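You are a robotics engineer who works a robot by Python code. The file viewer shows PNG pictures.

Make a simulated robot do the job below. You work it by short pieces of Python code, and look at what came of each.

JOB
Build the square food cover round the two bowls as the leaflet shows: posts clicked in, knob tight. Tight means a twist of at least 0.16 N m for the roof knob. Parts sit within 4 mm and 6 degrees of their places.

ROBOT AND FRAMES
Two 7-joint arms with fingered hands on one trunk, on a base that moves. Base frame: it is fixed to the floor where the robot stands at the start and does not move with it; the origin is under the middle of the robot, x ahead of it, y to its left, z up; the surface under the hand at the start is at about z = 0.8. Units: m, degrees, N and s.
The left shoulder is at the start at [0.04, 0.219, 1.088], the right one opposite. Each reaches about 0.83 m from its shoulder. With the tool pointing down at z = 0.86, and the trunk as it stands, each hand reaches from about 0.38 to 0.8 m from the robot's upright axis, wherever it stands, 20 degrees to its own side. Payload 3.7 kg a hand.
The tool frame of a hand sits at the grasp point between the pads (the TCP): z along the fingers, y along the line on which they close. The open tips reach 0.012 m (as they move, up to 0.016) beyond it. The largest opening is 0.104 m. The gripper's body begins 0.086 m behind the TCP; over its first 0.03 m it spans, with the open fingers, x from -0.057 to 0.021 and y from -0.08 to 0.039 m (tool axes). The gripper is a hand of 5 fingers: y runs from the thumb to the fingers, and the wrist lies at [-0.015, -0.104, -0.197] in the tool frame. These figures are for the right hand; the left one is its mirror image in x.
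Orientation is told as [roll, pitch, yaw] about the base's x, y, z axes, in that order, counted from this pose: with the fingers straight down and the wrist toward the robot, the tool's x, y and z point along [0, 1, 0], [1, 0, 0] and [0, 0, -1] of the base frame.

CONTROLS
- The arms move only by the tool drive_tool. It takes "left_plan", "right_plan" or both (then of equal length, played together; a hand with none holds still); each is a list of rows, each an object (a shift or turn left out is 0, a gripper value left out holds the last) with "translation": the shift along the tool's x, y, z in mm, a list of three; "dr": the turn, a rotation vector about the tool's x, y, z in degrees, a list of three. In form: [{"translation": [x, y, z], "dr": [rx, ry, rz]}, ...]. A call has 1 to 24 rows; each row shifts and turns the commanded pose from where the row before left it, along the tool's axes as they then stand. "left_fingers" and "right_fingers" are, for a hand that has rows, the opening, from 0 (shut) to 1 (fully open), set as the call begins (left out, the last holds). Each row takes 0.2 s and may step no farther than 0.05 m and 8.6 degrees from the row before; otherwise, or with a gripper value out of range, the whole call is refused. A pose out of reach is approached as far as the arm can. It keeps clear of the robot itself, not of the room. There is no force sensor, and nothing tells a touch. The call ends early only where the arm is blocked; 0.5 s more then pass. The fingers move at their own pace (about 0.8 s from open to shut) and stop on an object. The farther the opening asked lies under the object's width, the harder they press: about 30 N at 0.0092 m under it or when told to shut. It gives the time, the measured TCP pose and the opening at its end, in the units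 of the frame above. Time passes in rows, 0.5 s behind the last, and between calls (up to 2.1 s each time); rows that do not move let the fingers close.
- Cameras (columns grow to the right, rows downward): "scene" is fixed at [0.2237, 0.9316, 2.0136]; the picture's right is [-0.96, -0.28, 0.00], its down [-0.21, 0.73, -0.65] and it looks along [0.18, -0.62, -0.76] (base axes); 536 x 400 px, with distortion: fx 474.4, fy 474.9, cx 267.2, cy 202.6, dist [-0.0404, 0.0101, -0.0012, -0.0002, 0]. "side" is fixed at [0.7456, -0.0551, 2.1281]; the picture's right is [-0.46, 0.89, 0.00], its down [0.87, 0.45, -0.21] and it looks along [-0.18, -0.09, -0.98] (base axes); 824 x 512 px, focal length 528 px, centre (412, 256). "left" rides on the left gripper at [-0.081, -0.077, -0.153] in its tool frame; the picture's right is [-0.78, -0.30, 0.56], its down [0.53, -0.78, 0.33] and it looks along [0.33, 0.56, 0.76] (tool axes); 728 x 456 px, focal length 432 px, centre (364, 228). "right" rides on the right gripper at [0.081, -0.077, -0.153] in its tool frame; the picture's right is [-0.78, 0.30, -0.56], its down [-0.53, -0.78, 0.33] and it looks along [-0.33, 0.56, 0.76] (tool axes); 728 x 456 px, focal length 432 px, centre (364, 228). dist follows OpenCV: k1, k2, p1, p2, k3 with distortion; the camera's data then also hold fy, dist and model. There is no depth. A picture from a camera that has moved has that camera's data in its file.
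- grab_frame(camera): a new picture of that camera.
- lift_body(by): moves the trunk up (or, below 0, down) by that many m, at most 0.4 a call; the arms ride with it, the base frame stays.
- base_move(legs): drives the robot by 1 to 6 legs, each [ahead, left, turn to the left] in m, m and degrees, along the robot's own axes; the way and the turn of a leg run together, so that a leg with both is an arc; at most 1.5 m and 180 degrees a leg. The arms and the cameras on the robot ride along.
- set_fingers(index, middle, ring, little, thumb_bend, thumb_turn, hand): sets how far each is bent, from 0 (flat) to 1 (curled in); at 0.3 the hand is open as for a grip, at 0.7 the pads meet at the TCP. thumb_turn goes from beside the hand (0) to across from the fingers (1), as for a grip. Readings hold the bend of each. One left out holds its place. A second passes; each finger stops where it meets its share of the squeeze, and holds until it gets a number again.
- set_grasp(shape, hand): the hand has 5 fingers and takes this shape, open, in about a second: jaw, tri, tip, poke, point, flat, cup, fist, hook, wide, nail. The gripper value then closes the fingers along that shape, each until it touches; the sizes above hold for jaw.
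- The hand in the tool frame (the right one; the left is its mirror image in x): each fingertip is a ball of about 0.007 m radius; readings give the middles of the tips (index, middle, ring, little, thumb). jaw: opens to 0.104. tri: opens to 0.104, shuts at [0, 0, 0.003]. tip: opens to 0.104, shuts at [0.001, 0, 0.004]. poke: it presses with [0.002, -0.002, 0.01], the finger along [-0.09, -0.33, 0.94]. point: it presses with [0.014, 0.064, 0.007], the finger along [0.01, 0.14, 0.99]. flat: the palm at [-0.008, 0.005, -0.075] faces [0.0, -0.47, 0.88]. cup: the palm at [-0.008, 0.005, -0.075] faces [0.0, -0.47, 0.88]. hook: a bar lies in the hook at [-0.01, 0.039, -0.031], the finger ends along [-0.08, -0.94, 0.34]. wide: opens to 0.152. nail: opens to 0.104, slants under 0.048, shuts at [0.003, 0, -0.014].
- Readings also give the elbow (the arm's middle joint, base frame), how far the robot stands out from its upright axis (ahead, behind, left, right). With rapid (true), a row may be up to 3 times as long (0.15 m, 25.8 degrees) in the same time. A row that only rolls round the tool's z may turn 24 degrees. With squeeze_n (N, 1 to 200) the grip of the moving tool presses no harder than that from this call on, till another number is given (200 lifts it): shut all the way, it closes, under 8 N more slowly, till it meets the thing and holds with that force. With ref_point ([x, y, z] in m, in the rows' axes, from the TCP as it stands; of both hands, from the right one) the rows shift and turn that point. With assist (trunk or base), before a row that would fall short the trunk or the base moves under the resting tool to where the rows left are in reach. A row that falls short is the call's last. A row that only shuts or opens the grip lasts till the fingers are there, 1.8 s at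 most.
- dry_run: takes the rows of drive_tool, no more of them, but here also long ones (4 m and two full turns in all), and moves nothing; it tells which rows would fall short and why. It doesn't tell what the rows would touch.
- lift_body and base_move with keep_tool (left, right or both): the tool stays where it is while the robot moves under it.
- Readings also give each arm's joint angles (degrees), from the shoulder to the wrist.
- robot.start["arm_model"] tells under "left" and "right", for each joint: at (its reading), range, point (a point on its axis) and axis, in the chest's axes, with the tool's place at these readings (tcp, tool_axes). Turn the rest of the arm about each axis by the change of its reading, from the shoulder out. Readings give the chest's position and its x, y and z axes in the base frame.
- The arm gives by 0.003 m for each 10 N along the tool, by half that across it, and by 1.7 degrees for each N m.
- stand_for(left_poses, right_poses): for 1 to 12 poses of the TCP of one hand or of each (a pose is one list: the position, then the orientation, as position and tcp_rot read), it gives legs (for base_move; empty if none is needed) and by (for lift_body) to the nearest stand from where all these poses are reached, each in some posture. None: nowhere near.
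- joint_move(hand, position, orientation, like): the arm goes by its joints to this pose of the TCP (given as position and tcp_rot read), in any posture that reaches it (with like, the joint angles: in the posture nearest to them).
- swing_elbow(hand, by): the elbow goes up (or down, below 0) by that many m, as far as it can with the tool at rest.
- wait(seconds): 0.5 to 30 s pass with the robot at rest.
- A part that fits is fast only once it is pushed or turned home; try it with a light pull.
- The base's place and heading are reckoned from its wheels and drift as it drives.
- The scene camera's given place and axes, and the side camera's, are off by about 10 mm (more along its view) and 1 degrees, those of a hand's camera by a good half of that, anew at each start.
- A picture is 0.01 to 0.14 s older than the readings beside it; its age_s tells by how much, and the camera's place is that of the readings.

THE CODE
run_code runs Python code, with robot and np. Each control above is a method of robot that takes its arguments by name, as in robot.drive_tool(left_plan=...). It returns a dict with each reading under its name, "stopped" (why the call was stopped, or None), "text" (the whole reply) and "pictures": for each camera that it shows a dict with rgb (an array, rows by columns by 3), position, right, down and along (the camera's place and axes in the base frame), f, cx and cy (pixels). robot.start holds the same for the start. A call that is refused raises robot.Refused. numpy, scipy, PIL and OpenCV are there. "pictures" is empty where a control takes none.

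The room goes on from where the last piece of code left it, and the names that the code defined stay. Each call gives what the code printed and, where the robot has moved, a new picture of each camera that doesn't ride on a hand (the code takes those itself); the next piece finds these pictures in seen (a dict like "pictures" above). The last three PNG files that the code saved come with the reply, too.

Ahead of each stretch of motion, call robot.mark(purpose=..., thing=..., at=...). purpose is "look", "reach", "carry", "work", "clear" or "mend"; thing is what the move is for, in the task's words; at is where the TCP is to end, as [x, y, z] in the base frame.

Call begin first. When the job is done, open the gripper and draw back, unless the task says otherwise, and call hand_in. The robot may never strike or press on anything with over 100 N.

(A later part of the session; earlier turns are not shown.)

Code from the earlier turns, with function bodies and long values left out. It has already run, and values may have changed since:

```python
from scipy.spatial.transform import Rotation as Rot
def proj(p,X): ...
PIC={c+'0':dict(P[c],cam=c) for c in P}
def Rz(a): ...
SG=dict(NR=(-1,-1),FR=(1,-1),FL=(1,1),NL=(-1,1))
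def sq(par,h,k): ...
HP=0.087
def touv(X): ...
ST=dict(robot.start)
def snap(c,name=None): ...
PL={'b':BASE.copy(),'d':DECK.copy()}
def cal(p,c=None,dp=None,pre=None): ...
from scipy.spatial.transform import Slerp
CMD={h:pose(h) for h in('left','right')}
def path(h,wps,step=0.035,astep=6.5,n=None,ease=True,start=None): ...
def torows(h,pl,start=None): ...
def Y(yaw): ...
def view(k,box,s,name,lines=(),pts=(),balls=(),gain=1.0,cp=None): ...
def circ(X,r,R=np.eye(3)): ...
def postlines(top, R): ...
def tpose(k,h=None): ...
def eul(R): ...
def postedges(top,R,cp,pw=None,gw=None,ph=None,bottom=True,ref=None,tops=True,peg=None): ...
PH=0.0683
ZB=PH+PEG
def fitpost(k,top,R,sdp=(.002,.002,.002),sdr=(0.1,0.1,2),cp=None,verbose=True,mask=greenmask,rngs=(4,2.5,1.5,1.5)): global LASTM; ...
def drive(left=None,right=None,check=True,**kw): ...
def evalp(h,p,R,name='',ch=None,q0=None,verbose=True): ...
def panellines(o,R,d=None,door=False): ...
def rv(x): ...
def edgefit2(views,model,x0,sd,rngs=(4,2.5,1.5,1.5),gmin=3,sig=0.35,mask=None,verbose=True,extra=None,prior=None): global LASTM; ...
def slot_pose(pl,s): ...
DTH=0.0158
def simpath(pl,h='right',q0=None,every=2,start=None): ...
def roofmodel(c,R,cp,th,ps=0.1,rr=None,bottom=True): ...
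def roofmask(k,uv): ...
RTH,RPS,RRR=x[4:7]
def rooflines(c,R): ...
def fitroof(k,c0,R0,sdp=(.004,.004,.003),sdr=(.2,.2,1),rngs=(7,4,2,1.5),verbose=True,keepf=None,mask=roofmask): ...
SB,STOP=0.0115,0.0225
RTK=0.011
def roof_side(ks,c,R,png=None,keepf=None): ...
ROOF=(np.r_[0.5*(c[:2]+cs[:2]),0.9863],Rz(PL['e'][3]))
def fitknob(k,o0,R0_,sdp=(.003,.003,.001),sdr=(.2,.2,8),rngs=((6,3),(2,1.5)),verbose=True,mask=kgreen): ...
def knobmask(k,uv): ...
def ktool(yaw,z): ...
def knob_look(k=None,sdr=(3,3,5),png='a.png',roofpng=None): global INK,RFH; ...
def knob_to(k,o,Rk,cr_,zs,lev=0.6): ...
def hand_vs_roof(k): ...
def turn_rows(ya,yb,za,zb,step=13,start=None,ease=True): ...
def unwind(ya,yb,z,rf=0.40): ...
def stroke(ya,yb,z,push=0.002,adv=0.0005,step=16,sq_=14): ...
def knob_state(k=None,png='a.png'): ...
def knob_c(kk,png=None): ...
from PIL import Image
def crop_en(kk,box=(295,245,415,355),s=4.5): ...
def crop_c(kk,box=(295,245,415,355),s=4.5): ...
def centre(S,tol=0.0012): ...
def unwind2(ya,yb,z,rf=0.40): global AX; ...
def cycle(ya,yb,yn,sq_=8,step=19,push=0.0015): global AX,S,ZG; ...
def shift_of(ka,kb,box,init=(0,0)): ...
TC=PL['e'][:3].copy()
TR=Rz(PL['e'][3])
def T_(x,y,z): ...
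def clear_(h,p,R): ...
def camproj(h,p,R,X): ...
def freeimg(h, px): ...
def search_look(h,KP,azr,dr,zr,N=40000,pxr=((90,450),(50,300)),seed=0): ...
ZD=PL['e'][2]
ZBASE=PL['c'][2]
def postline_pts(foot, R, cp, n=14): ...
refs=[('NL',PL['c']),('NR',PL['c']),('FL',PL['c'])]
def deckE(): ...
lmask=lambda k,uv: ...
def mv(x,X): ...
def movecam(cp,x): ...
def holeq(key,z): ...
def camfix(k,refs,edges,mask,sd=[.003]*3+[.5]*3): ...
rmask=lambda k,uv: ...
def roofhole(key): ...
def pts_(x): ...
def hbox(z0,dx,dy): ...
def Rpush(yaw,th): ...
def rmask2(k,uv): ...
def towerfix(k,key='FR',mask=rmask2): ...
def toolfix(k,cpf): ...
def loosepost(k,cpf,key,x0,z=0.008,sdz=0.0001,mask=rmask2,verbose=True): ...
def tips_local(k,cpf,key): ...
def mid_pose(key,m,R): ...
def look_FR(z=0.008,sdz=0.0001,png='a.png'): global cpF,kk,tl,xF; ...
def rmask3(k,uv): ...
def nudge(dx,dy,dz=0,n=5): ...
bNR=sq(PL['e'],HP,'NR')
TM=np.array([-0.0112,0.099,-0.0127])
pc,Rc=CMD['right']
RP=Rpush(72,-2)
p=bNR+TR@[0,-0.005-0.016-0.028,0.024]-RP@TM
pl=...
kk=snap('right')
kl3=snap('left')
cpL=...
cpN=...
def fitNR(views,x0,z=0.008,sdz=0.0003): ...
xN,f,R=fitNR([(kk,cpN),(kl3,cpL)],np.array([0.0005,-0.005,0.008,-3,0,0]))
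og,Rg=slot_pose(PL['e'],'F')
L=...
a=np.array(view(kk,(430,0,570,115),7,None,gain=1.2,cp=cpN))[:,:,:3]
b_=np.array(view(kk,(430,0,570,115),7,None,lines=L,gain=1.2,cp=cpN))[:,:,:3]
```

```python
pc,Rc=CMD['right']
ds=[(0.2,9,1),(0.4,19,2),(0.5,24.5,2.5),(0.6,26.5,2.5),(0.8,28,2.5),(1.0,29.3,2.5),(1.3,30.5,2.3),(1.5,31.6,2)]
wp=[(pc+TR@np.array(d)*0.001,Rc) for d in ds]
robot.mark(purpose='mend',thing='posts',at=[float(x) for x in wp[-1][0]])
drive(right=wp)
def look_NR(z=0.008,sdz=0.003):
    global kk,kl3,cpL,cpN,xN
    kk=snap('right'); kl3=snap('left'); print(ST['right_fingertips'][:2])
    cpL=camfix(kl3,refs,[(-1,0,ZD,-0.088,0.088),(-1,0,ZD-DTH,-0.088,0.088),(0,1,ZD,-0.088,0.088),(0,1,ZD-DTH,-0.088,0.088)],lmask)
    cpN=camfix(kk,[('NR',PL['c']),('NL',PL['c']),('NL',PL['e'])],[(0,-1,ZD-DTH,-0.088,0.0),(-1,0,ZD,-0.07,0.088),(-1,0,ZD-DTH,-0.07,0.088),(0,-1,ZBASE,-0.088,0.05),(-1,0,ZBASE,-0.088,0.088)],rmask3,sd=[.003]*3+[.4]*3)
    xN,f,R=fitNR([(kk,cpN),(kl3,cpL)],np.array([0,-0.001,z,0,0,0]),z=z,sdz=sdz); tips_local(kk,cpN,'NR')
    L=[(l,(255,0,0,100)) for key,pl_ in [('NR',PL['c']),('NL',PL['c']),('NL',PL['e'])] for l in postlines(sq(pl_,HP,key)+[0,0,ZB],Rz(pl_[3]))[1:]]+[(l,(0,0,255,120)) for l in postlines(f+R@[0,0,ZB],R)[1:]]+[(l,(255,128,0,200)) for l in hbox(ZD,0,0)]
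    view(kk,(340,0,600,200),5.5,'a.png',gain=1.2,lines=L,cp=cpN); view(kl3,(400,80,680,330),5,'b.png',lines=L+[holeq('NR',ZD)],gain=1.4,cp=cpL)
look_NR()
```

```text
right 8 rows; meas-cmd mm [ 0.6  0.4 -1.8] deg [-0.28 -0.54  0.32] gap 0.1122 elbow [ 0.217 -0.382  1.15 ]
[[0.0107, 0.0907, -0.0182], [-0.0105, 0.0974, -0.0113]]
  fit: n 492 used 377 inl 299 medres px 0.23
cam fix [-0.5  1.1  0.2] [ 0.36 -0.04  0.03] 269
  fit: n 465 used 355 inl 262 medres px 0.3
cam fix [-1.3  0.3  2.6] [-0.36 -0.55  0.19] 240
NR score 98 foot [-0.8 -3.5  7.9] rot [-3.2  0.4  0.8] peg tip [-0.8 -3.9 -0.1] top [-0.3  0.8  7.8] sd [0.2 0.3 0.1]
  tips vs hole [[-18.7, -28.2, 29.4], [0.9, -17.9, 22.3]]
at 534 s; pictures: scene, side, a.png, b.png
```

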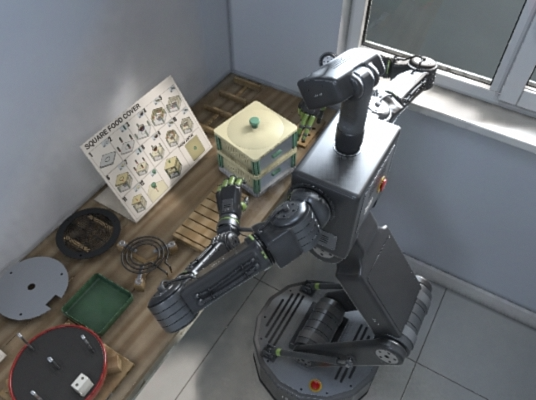

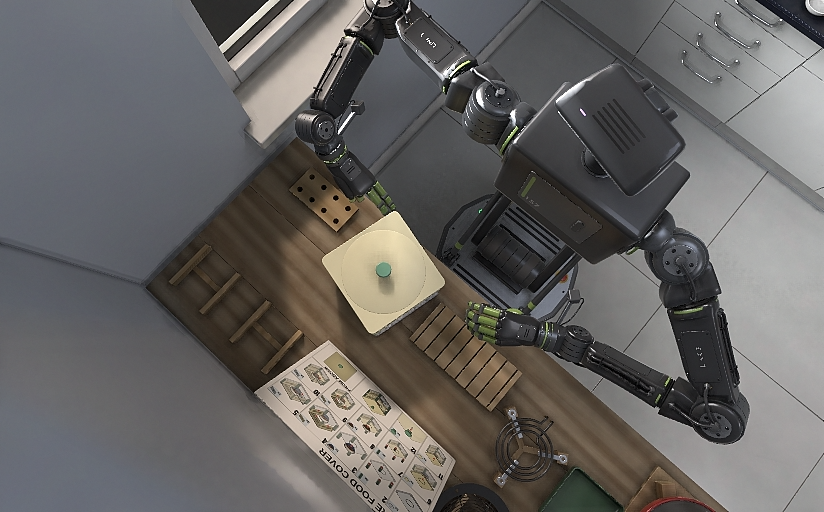

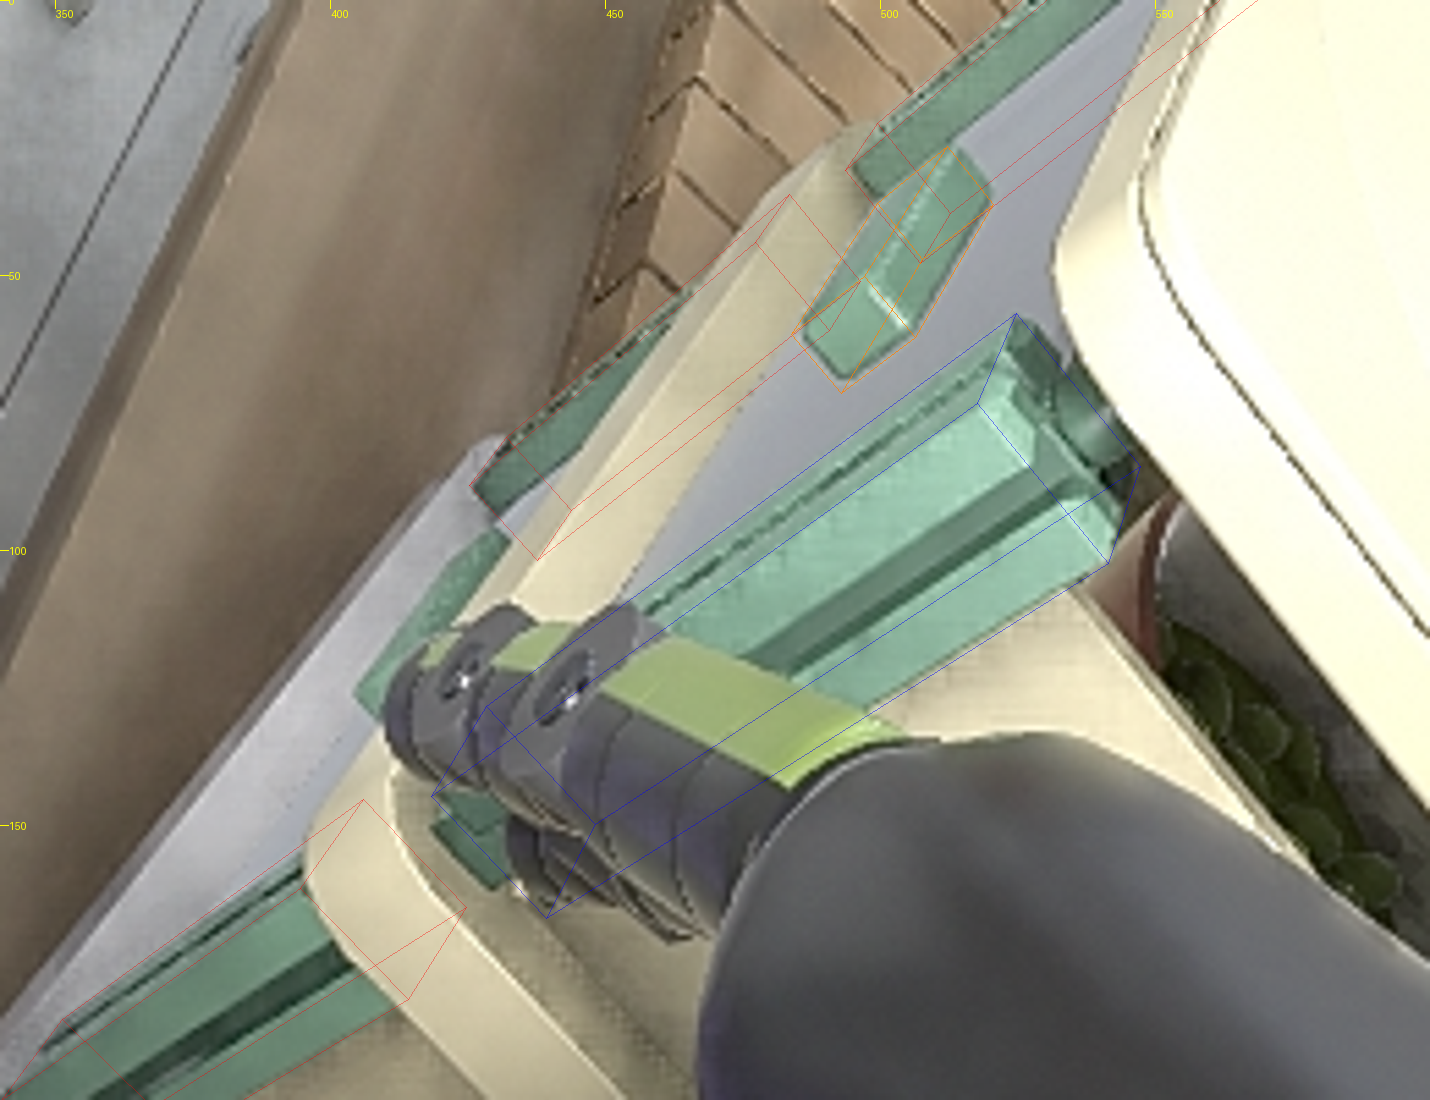

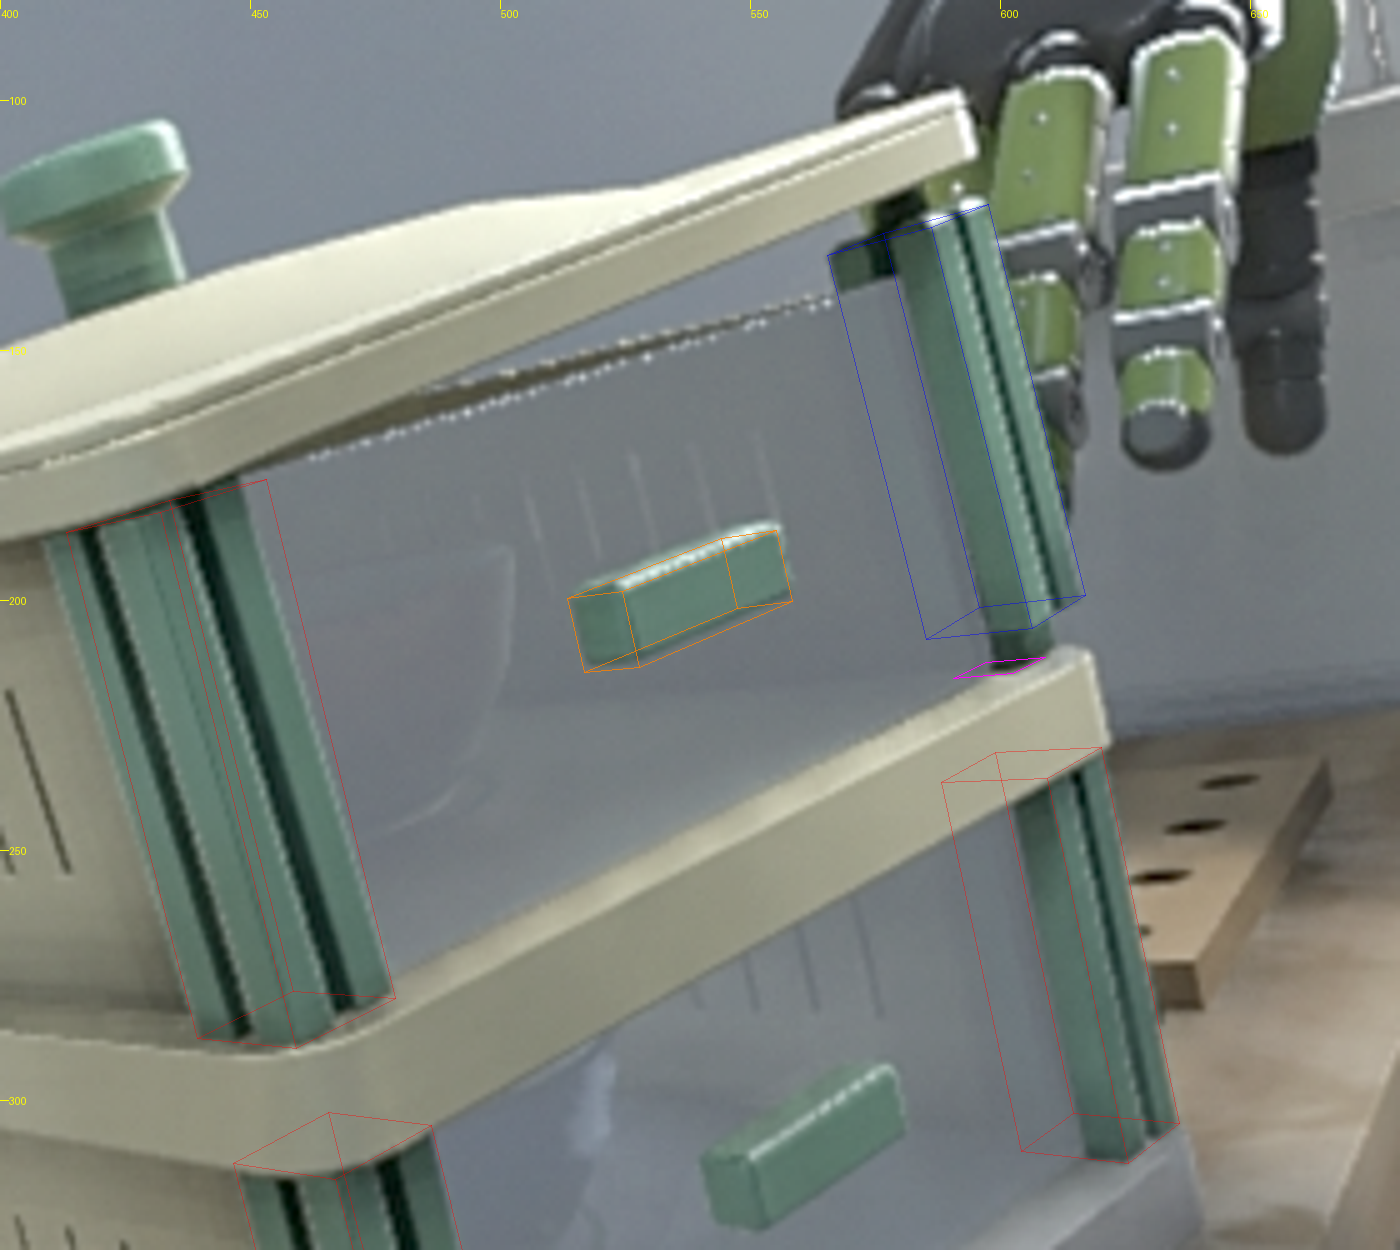

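```python
pc,Rc=CMD['right']
ds=[(0,-3,0),(-0.3,-6,-4),(-0.6,-6,-10),(-0.6,-5,-12.5)]
wp=[(pc+TR@np.array(d)*0.001,Rc) for d in ds]
robot.mark(purpose='mend',thing='posts',at=[float(x) for x in wp[-1][0]])
drive(right=wp)
look_NR()
```

```text
right 4 rows; meas-cmd mm [-0.7  2.  -0.9] deg [-0.34 -0.41  0.32] gap 0.1123 elbow [ 0.212 -0.378  1.151]
[[0.0107, 0.0907, -0.0182], [-0.0108, 0.1001, -0.0132]]
  fit: n 492 used 371 inl 298 medres px 0.24
cam fix [1.2 0.8 0.4] [ 0.35 -0.11  0.11] 263
  fit: n 436 used 311 inl 234 medres px 0.24
cam fix [-0.7 -1.8  0.8] [-0.45 -0.34  0.11] 213
NR score 102 foot [ 0.2 -1.1  9.2] rot [-0.6  0.3  0.1] peg tip [ 0.2 -1.1  1.2] top [ 0.6 -0.2  9.2] sd [0.1 0.2 0.2]
  tips vs hole [[-20.3, -32.6, 17.4], [-0.9, -19.5, 12.1]]
at 535 s; pictures: scene, side, a.png, b.png
```

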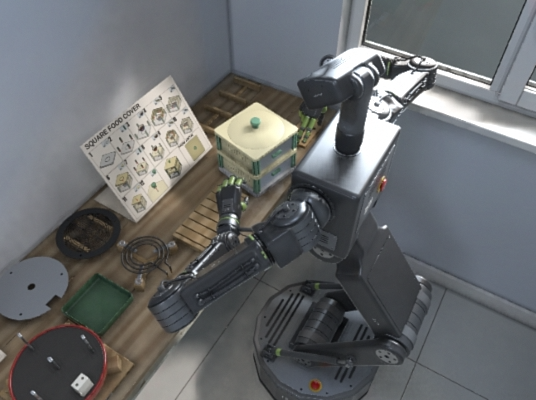

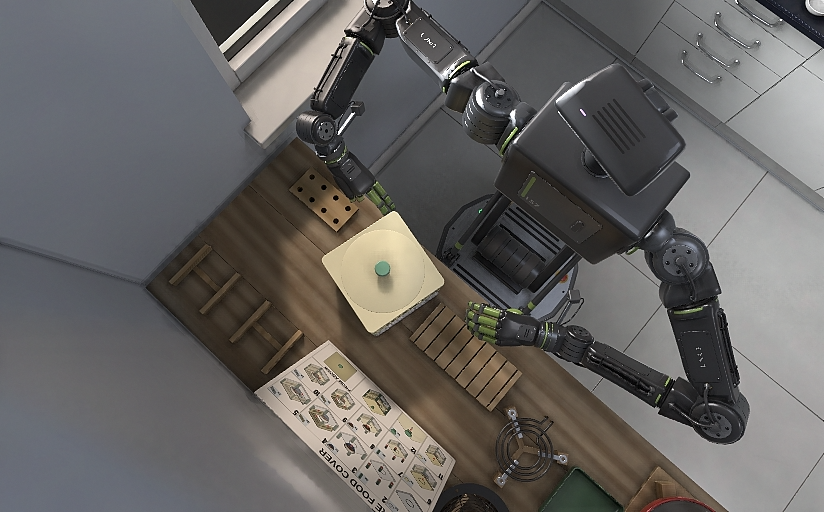

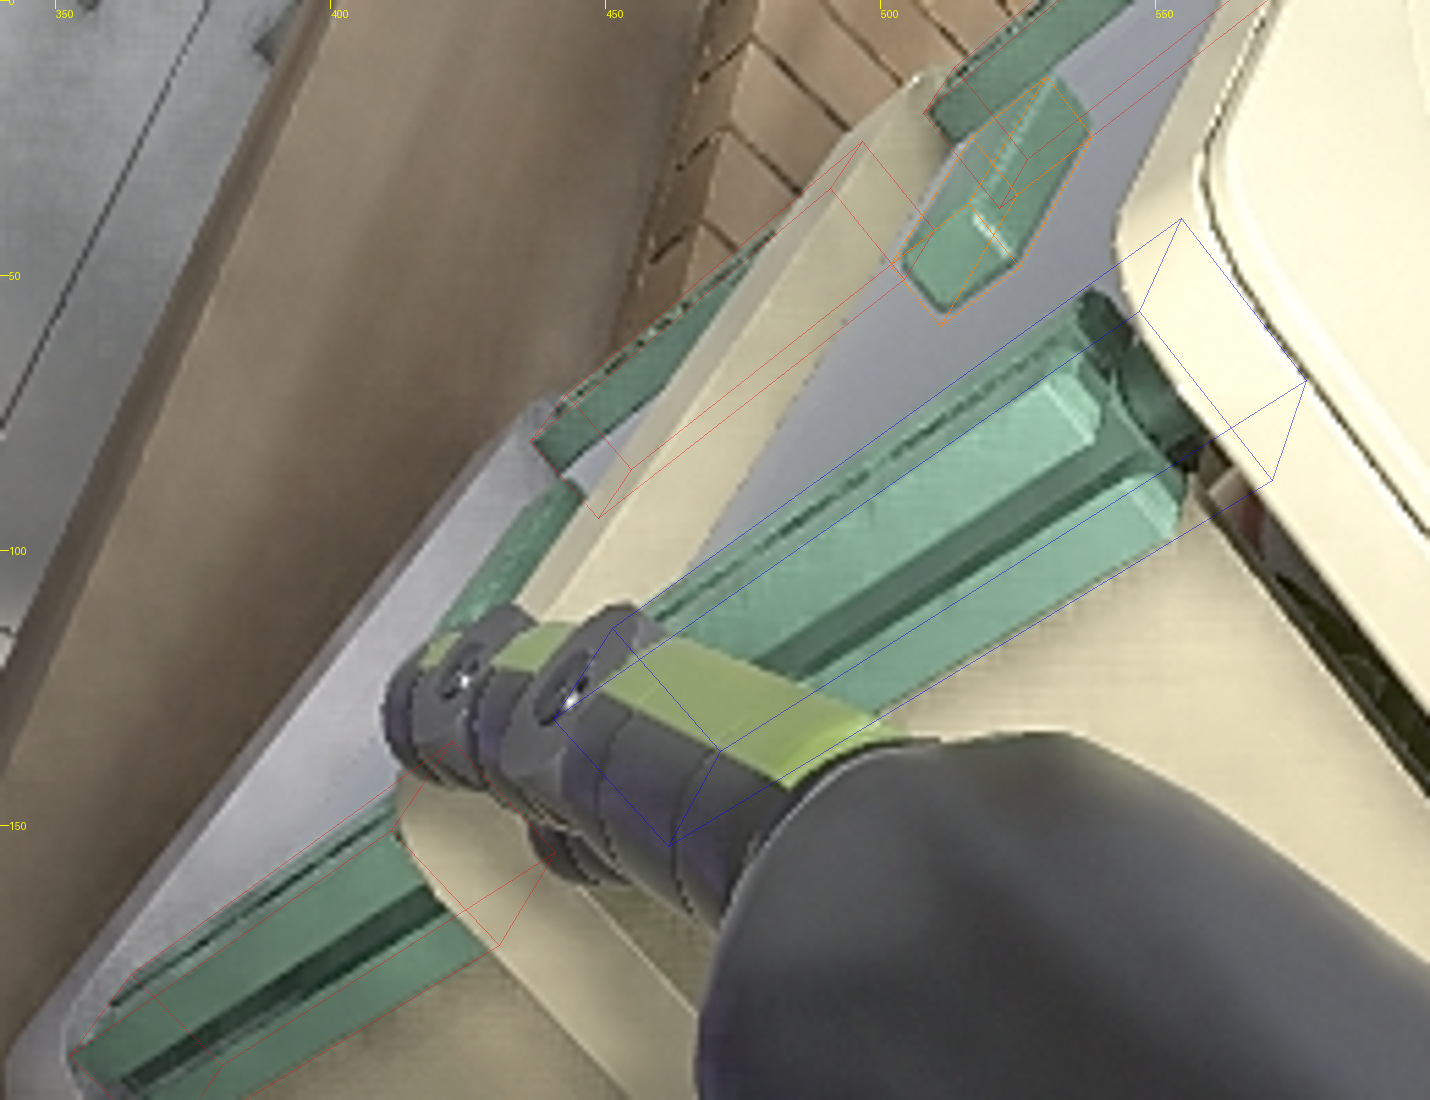

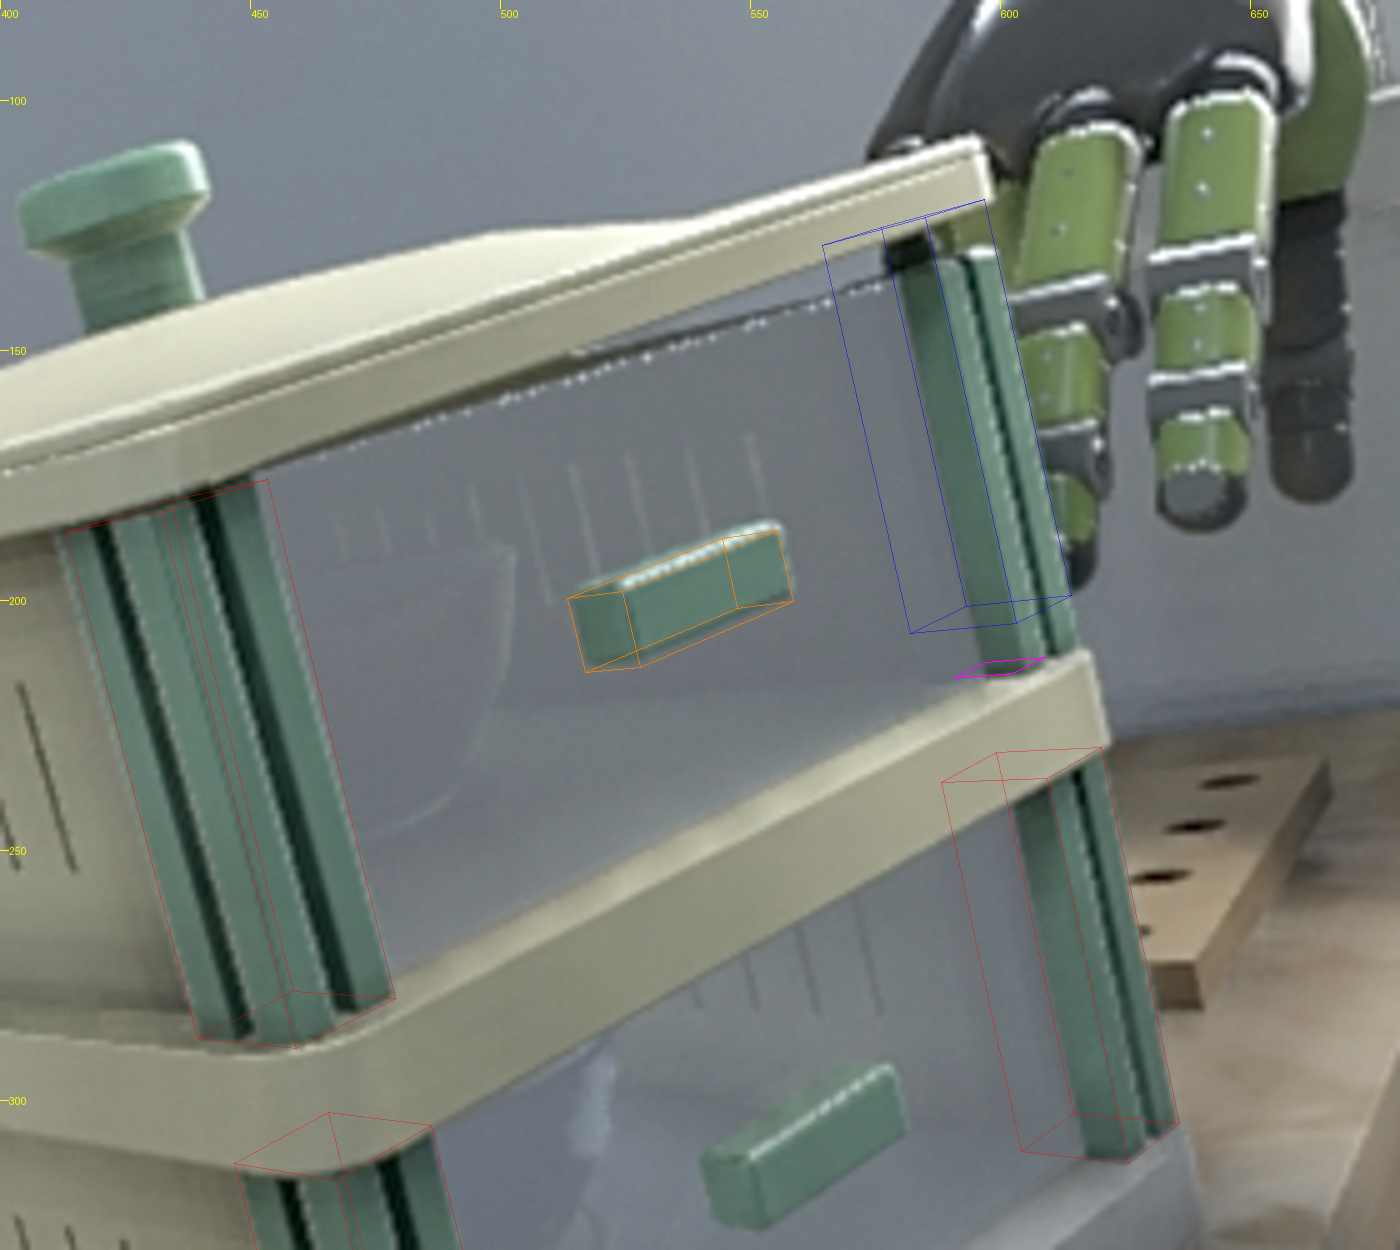

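```python
def roof_joint(views,x0,verbose=True):
    c0=np.r_[TC[:2],0.9863]
    def ps(x): return c0+TR@x[:3],TR@rv(x[3:])
    MD={}
    for k,cp in views:
        c,R=ps(x0); A,D,rid=roofmodel(c,R,cp,RTH,RPS,RRR if PIC[k]['cam']=='right' else None); uv=proj(cp,c+A@R.T); h_,w_=PIC[k]['rgb'].shape[:2]
        ok=(uv[:,0]>6)&(uv[:,0]<w_-6)&(uv[:,1]>6)&(uv[:,1]<h_-6)
        if k.startswith('left'): ok&=(A[:,2]<-0.005)&(uv[:,0]>372)
        MD[k]=(A[ok],D[ok],rid[ok])
    def m(x,k,cp): c,R=ps(x); A,D,rid=MD[k]; return c+A@R.T,D@R.T,rid
    mk_=lambda k,uv:(rmask3(k,uv) if k.startswith('right') and MODE=='side' else roofmask(k,uv) if k.startswith('right') else np.ones(len(uv)))
    x,cv,sc=edgefit2(views,m,x0,[.003,.003,.003,2,1,1],rngs=(4,3,2,1.5),mask=mk_,verbose=False); c,R=ps(x)
    if verbose: print('roof',(x[:3]*1000).round(1),x[3:].round(2),'score',round(sc),{k:len(v[0]) for k,v in MD.items()},'holes',{n:((TR.T@(c+R@[SG[n][0]*HP,SG[n][1]*HP,-RTK]-sq(PL['e'],HP,n))-[0,0,PH+0.0012])*1000).round(1).tolist() for n in ('NR','FR','FL','NL')})
    return x,c,R
MODE='side'
ks=snap('side')
xr,c2,R2=roof_joint([(kk,cpN),(kl3,cpL),(ks,cal(PIC[ks]))],np.array([0,0.002,0.003,-2,0,0]))
xN,f,R=fitNR([(kk,cpN),(kl3,cpL)],np.array([0,0,0,0,0,0.]),z=0.0,sdz=0.001)
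roof_side(ks,ROOF[0]+[0,0,0.003],ROOF[1]@rv([-2,0,0]))
for key in ('NL',):
    b=sq(PL['e'],HP,key); t_,R_,cv=fitpost(kl3,b+[0,0,ZB],TR,sdp=(.001,.002,.0005),sdr=(2,.3,1),cp=cpL,verbose=False); print(key,'foot',(TR.T@(t_-R_@[0,0,ZB]-b)*1000).round(1),'top',(TR.T@(t_-b-[0,0,ZB])*1000).round(1),eul(TR.T@R_))
L=[(l,(0,0,255,120)) for l in postlines(f+R@[0,0,ZB],R)]+rooflines(c2,R2)+[(circ(c2+R2@[-HP,-HP,-RTK],0.0045,R2),(255,0,255,255))]
view(kk,(500,0,640,130),8,'a.png',gain=1.2,lines=L,cp=cpN); view(kl3,(400,80,640,240),6,'b.png',lines=L,gain=1.4,cp=cpL);
```

```text
roof [-1.1  3.5  3.8] [-2.29 -0.24 -0.02] score 160 {'right363': 73, 'left364': 39, 'side365': 120} holes {'NR': [-1.1, 3.2, 7.0], 'FR': [-1.1, 3.1, 7.7], 'FL': [-1.1, 3.0, 0.8], 'NL': [-1.1, 3.0, 0.0]}
NR score 105 foot [ 0.2 -1.1 -0. ] rot [-0.4  0.2 -0.1] peg tip [ 0.2 -1.2 -8. ] top [ 0.4 -0.6 -0. ] sd [0.1 0.2 0.1]
  side: score 117 centre off [-1.3  3.3] yaw off -0.13 side-hand [-1.2  3.3] -0.13 holes [array([-1.5,  3.1,  7.3]), array([-1.5,  2.7,  7.3]), array([-1.1,  2.6,  1.2]), array([-1.1,  3. ,  1.2])]
NL foot [-4.2  3.   1.5] top [-1.4  3.3  1.5] [-0.28  2.14 -1.52]
at 535 s; pictures: a.png, b.png
```

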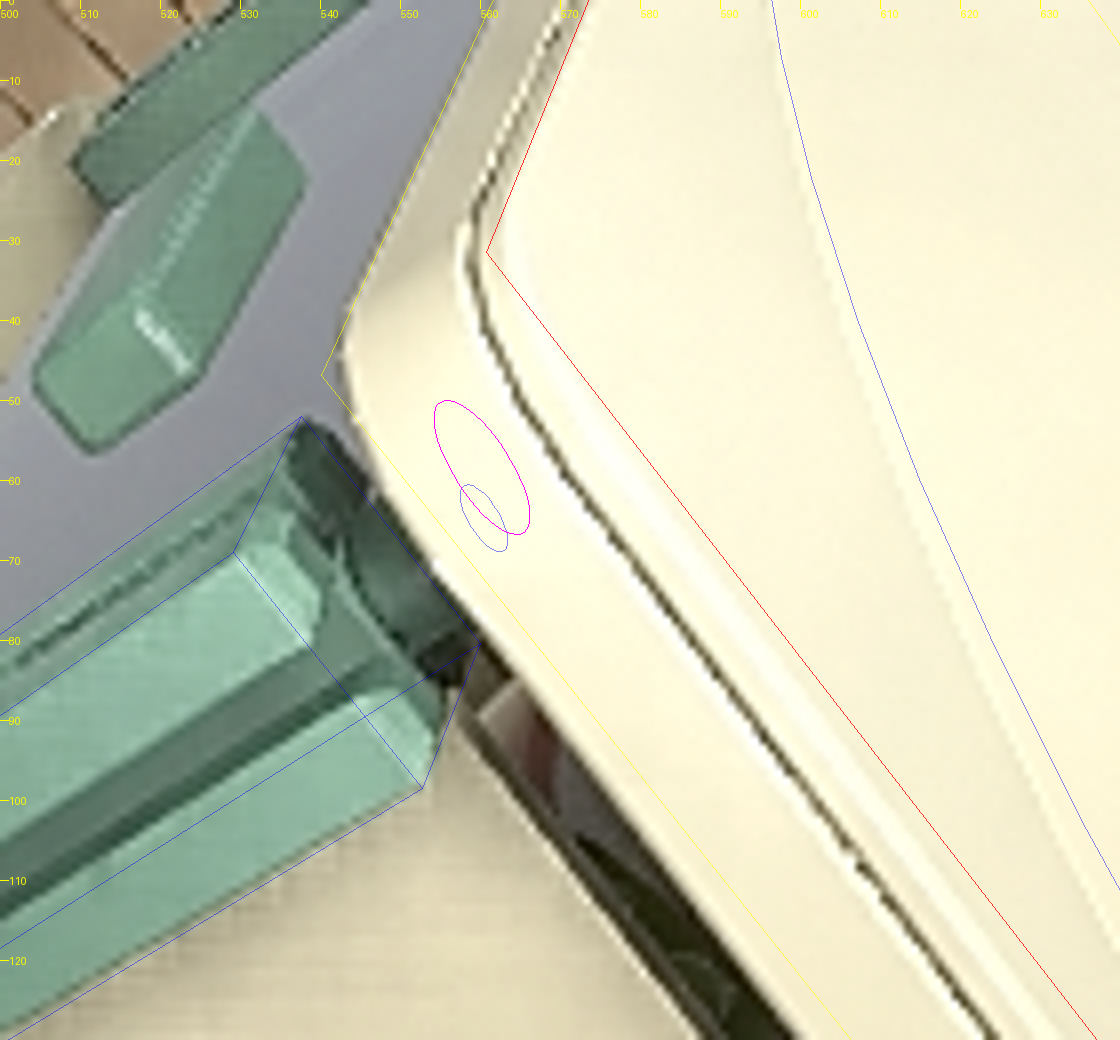

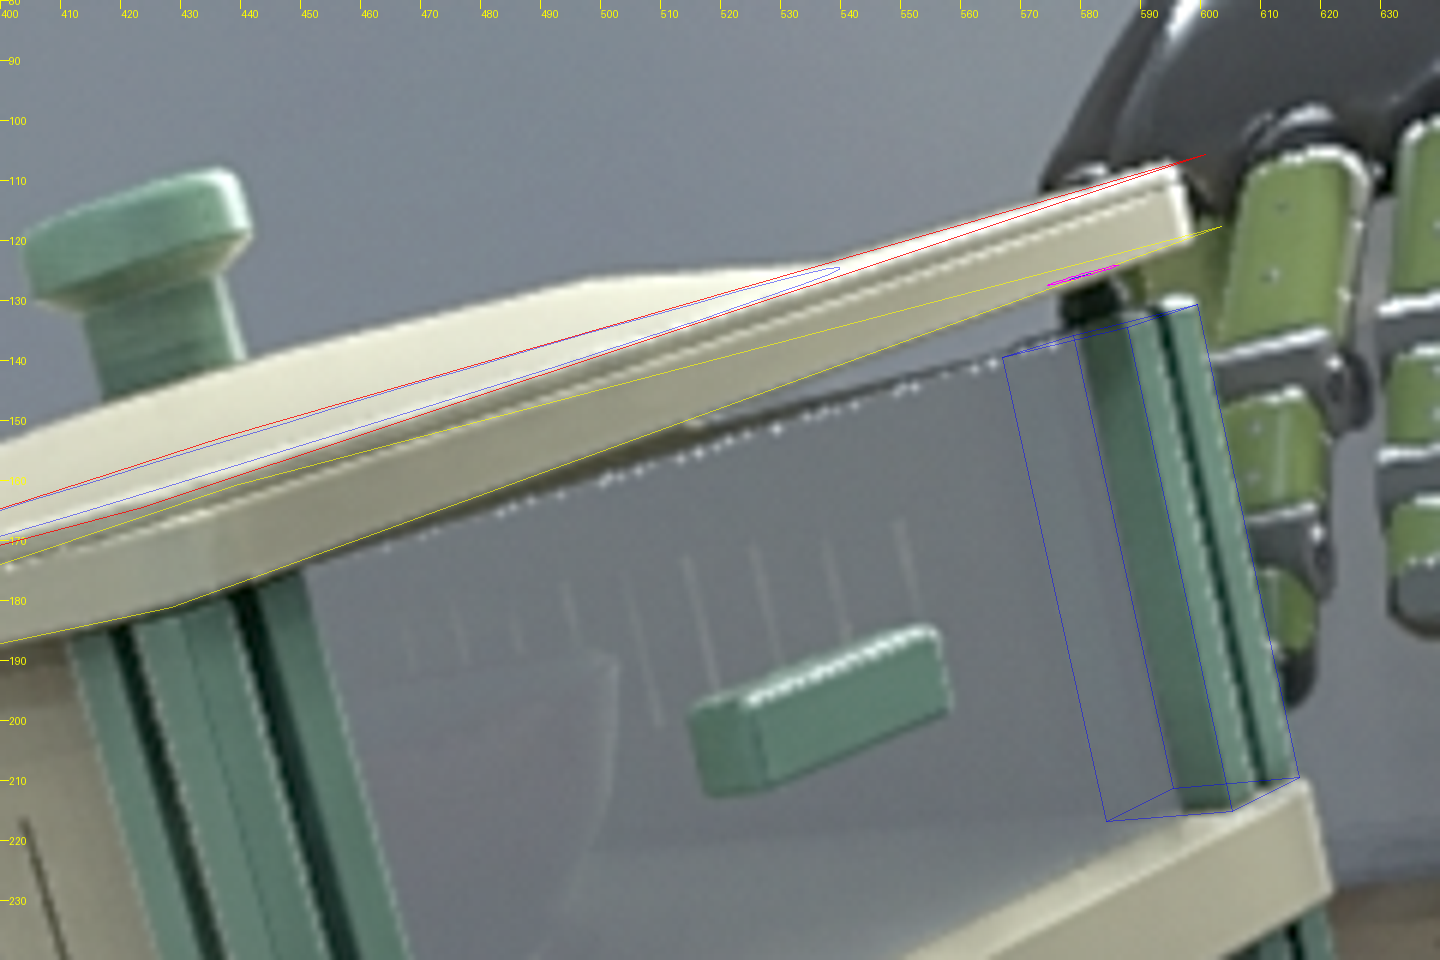

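```python
klA=kl3
pc,Rc=CMD['right']; YK=72; RG=Y(YK)
head=c2+R2@[0,0,SB+0.0015+0.0222]; g=head-RG@[0.0003,0.0009,0.0035]; print(g,touv(g))
hv=g+[0,0,0.027]
w0=(pc+TR@[0,-0.006,0.004],Rc)
pl=[w0]+path('right',[(T_(-0.072,-0.205,0.97),RG),(T_(-0.045,-0.135,1.05),RG),(T_(-0.012,-0.045,1.064),RG),(hv,RG)],start=w0,step=0.038,astep=6.5)
print([round(clear_('right',a,b)[0],3) for a,b in pl])
robot.mark(purpose='mend',thing='roof',at=[float(x) for x in g])
drive(right=pl,rf=0.46,squeeze_n=20)
print(ST['right_shape'],ST['right_fingertips'])
kk=snap('right'); ks=snap('side'); kl3=snap('left'); MODE='top'
cH,RH,sc=fitroof(kk,c2,R2,sdp=(.003,.003,.002),sdr=(.3,.3,1),rngs=(8,4,2,1.5)); p,Rt=tpose(kk)
print('head in tool',(Rt.T@(cH+RH@[0,0,SB+0.0015+0.0222]-p)*1000).round(1),'roof local',(TR.T@(cH-[TC[0],TC[1],0.9863])*1000).round(1),eul(TR.T@RH))
view(kk,(0,0,728,456),1.8,'a.png',lines=rooflines(cH,RH)); view(kl3,(330,0,660,330),4,'b.png',gain=1.4);
```

```text
[ 0.5902 -0.2     1.0288] [ 0.6215 -0.0459  1.0288]
[np.float64(0.051), np.float64(0.05), np.float64(0.049), np.float64(0.045), np.float64(0.025), np.float64(0.033), np.float64(0.041), np.float64(0.018), np.float64(0.017), np.float64(0.02), np.float64(0.021)]
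right 11 rows; meas-cmd mm [-2.3  0.4  1.1] deg [-0.06 -0.19  0.1 ] gap 0.0452 elbow [ 0.411 -0.343  1.215]
tri [[0.0088, 0.0315, 0.0034], [-0.0093, 0.0317, 0.0044], [-0.0242, -0.0072, -0.0547], [-0.0355, -0.0083, -0.0619], [-0.0003, -0.031, 0.0032]]
  fit: n 180 used 73 inl 59 medres px 0.16
  roof d [ 0.6 -1.4  2.3] [ 0.17  0.13 -0.17] sd [0.05 0.07 0.2 ] [0.1  0.14 0.04] score 53
head in tool [-2.1  0.3 29.3] roof local [0.1 2.5 6.1] [-2.21 -0.05 -0.18]
at 539 s; pictures: scene, side, a.png, b.png
```

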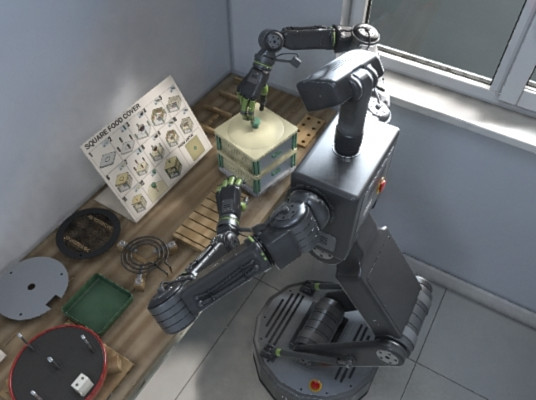

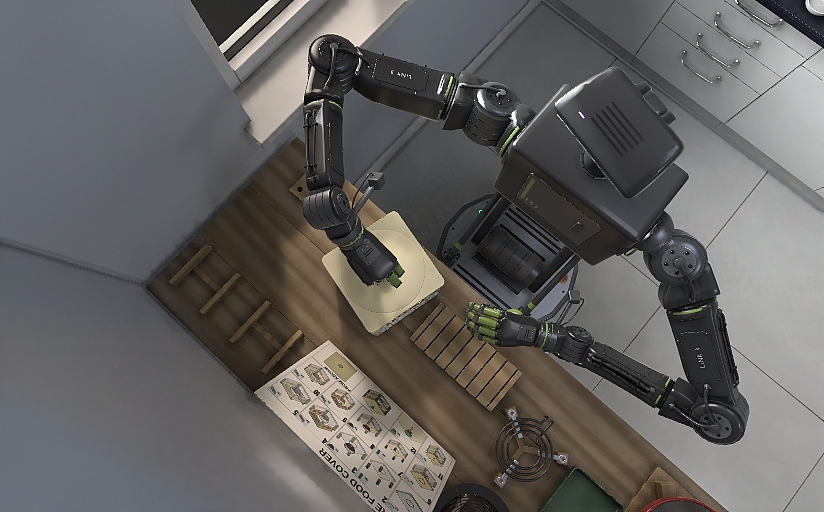

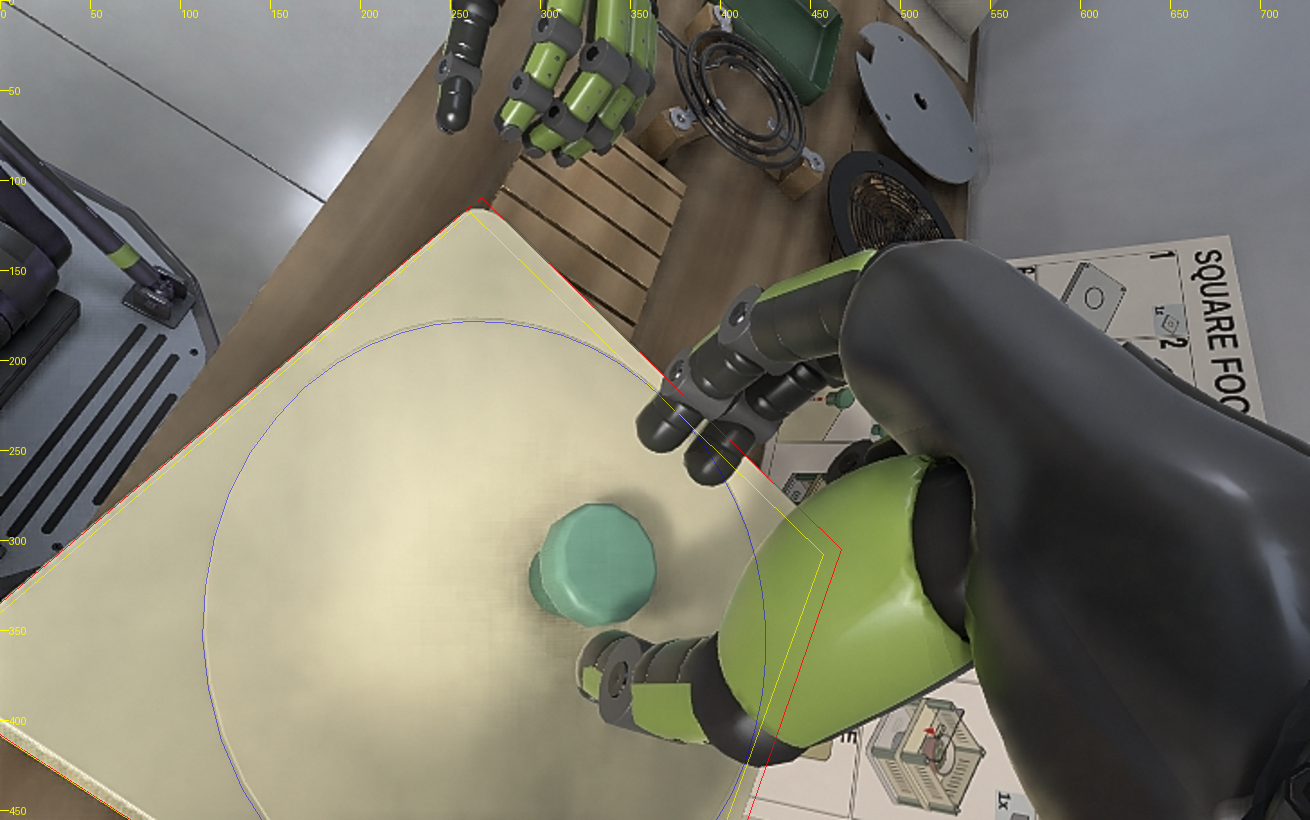

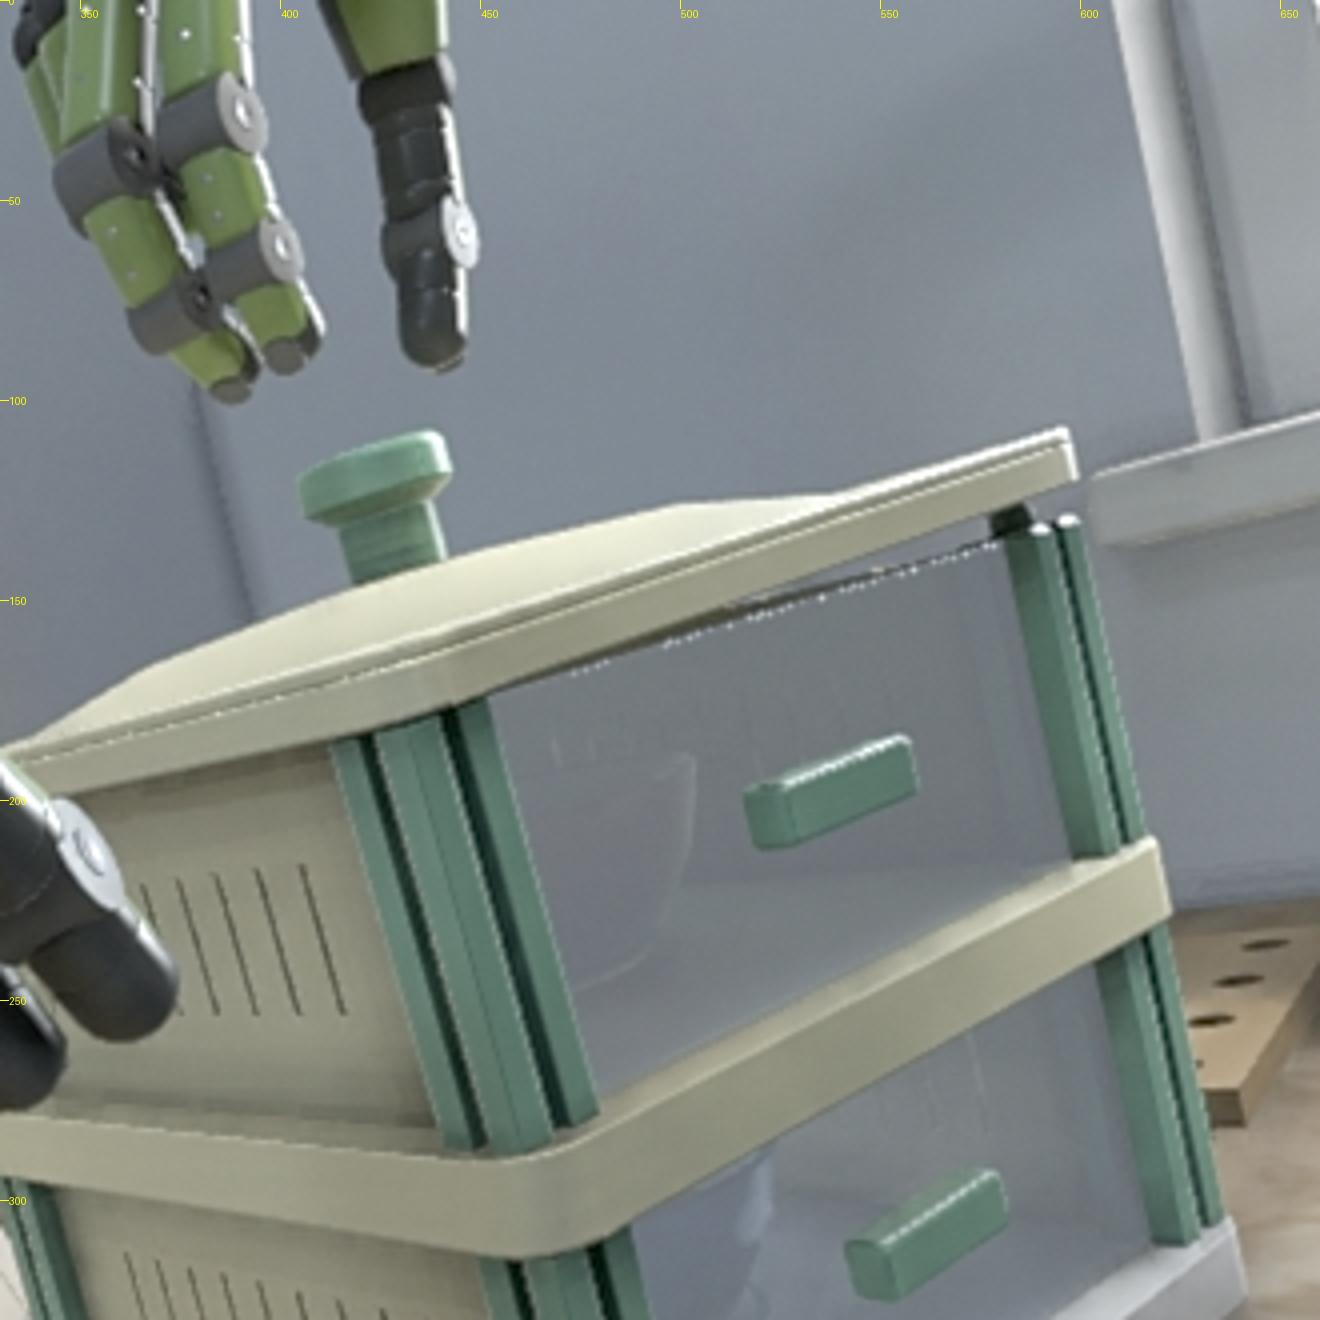

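```python
pc,Rc=CMD['right']; e=np.array([-0.0024,-0.0006,0.0258])
drive(right=[(pc+Rc@(e*[a,a,b]),Rc) for a,b in ((0.7,0.3),(1,0.68),(1,0.92),(1,1))],rf=0.42)
def roof_state(png=True,kn=True):
    global kk,ks,kl3,cH,RH,cpL
    kk=snap('right'); ks=snap('side'); kl3=snap('left')
    cH,RH,sc=fitroof(kk,cH,RH,sdp=(.003,.003,.003),sdr=(1.2,1.2,1),rngs=(10,6,4,2,1.5),verbose=False); p,Rt=tpose(kk)
    print('head in tool',(Rt.T@(cH+RH@[0,0,SB+0.0015+0.0222]-p)*1000).round(1),'roof local',(TR.T@(cH-[TC[0],TC[1],0.9863])*1000).round(1),eul(TR.T@RH),round(sc),'lag',((p-CMD['right'][0])*1000).round(1),'tips',[ST['right_fingertips'][i] for i in (0,1,4)])
    cpL=camfix(kl3,refs,[(-1,0,ZD,-0.088,0.088),(-1,0,ZD-DTH,-0.088,0.088),(0,1,ZD,-0.088,0.088),(0,1,ZD-DTH,-0.088,0.088)],lmask)
    global xr
    xr,c_,R_=roof_joint([(kl3,cpL),(ks,cal(PIC[ks]))],np.r_[xr[:2],max(0,-np.radians(eul(TR.T@RH)[0])*HP),eul(TR.T@RH)[0],0,0])
    if png:
        L=[(l,(255,0,0,110)) for key in ('NL','NR') for l in postlines(sq(PL['e'],HP,key)+[0,0,ZB],TR)[1:]]
        view(kk,(260,200,460,400),5,'a.png'); view(kl3,(330,40,660,330),4.2,'b.png',gain=1.4,lines=L,cp=cpL)
roof_state()
```

```text
right 4 rows; meas-cmd mm [-1.3  2.1  0.6] deg [-0.16 -0.16  0.1 ] gap 0.0435 elbow [ 0.413 -0.345  1.209]
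head in tool [ 0.7 -0.4  5. ] roof local [-1.5  4.5  3. ] [-1.7   0.17 -0.18] 51 lag [-1.   3.1 -0.6] tips [[0.0094, 0.029, 0.0038], [-0.0085, 0.0287, 0.0042], [-0.0002, -0.0293, 0.0034]]
  fit: n 492 used 376 inl 307 medres px 0.21
cam fix [-0.4  0.4  0.2] [ 0.39 -0.02  0.05] 273
roof [-1.3  3.3  3.1] [-2.24  0.17 -0.19] score 142 {'left371': 39, 'side370': 120} holes {'NR': [-1.6, 3.3, 6.8], 'FR': [-1.6, 2.7, 6.3], 'FL': [-1.0, 2.5, -0.5], 'NL': [-1.0, 3.1, 0.0]}
at 540 s; pictures: scene, side, a.png, b.png
```

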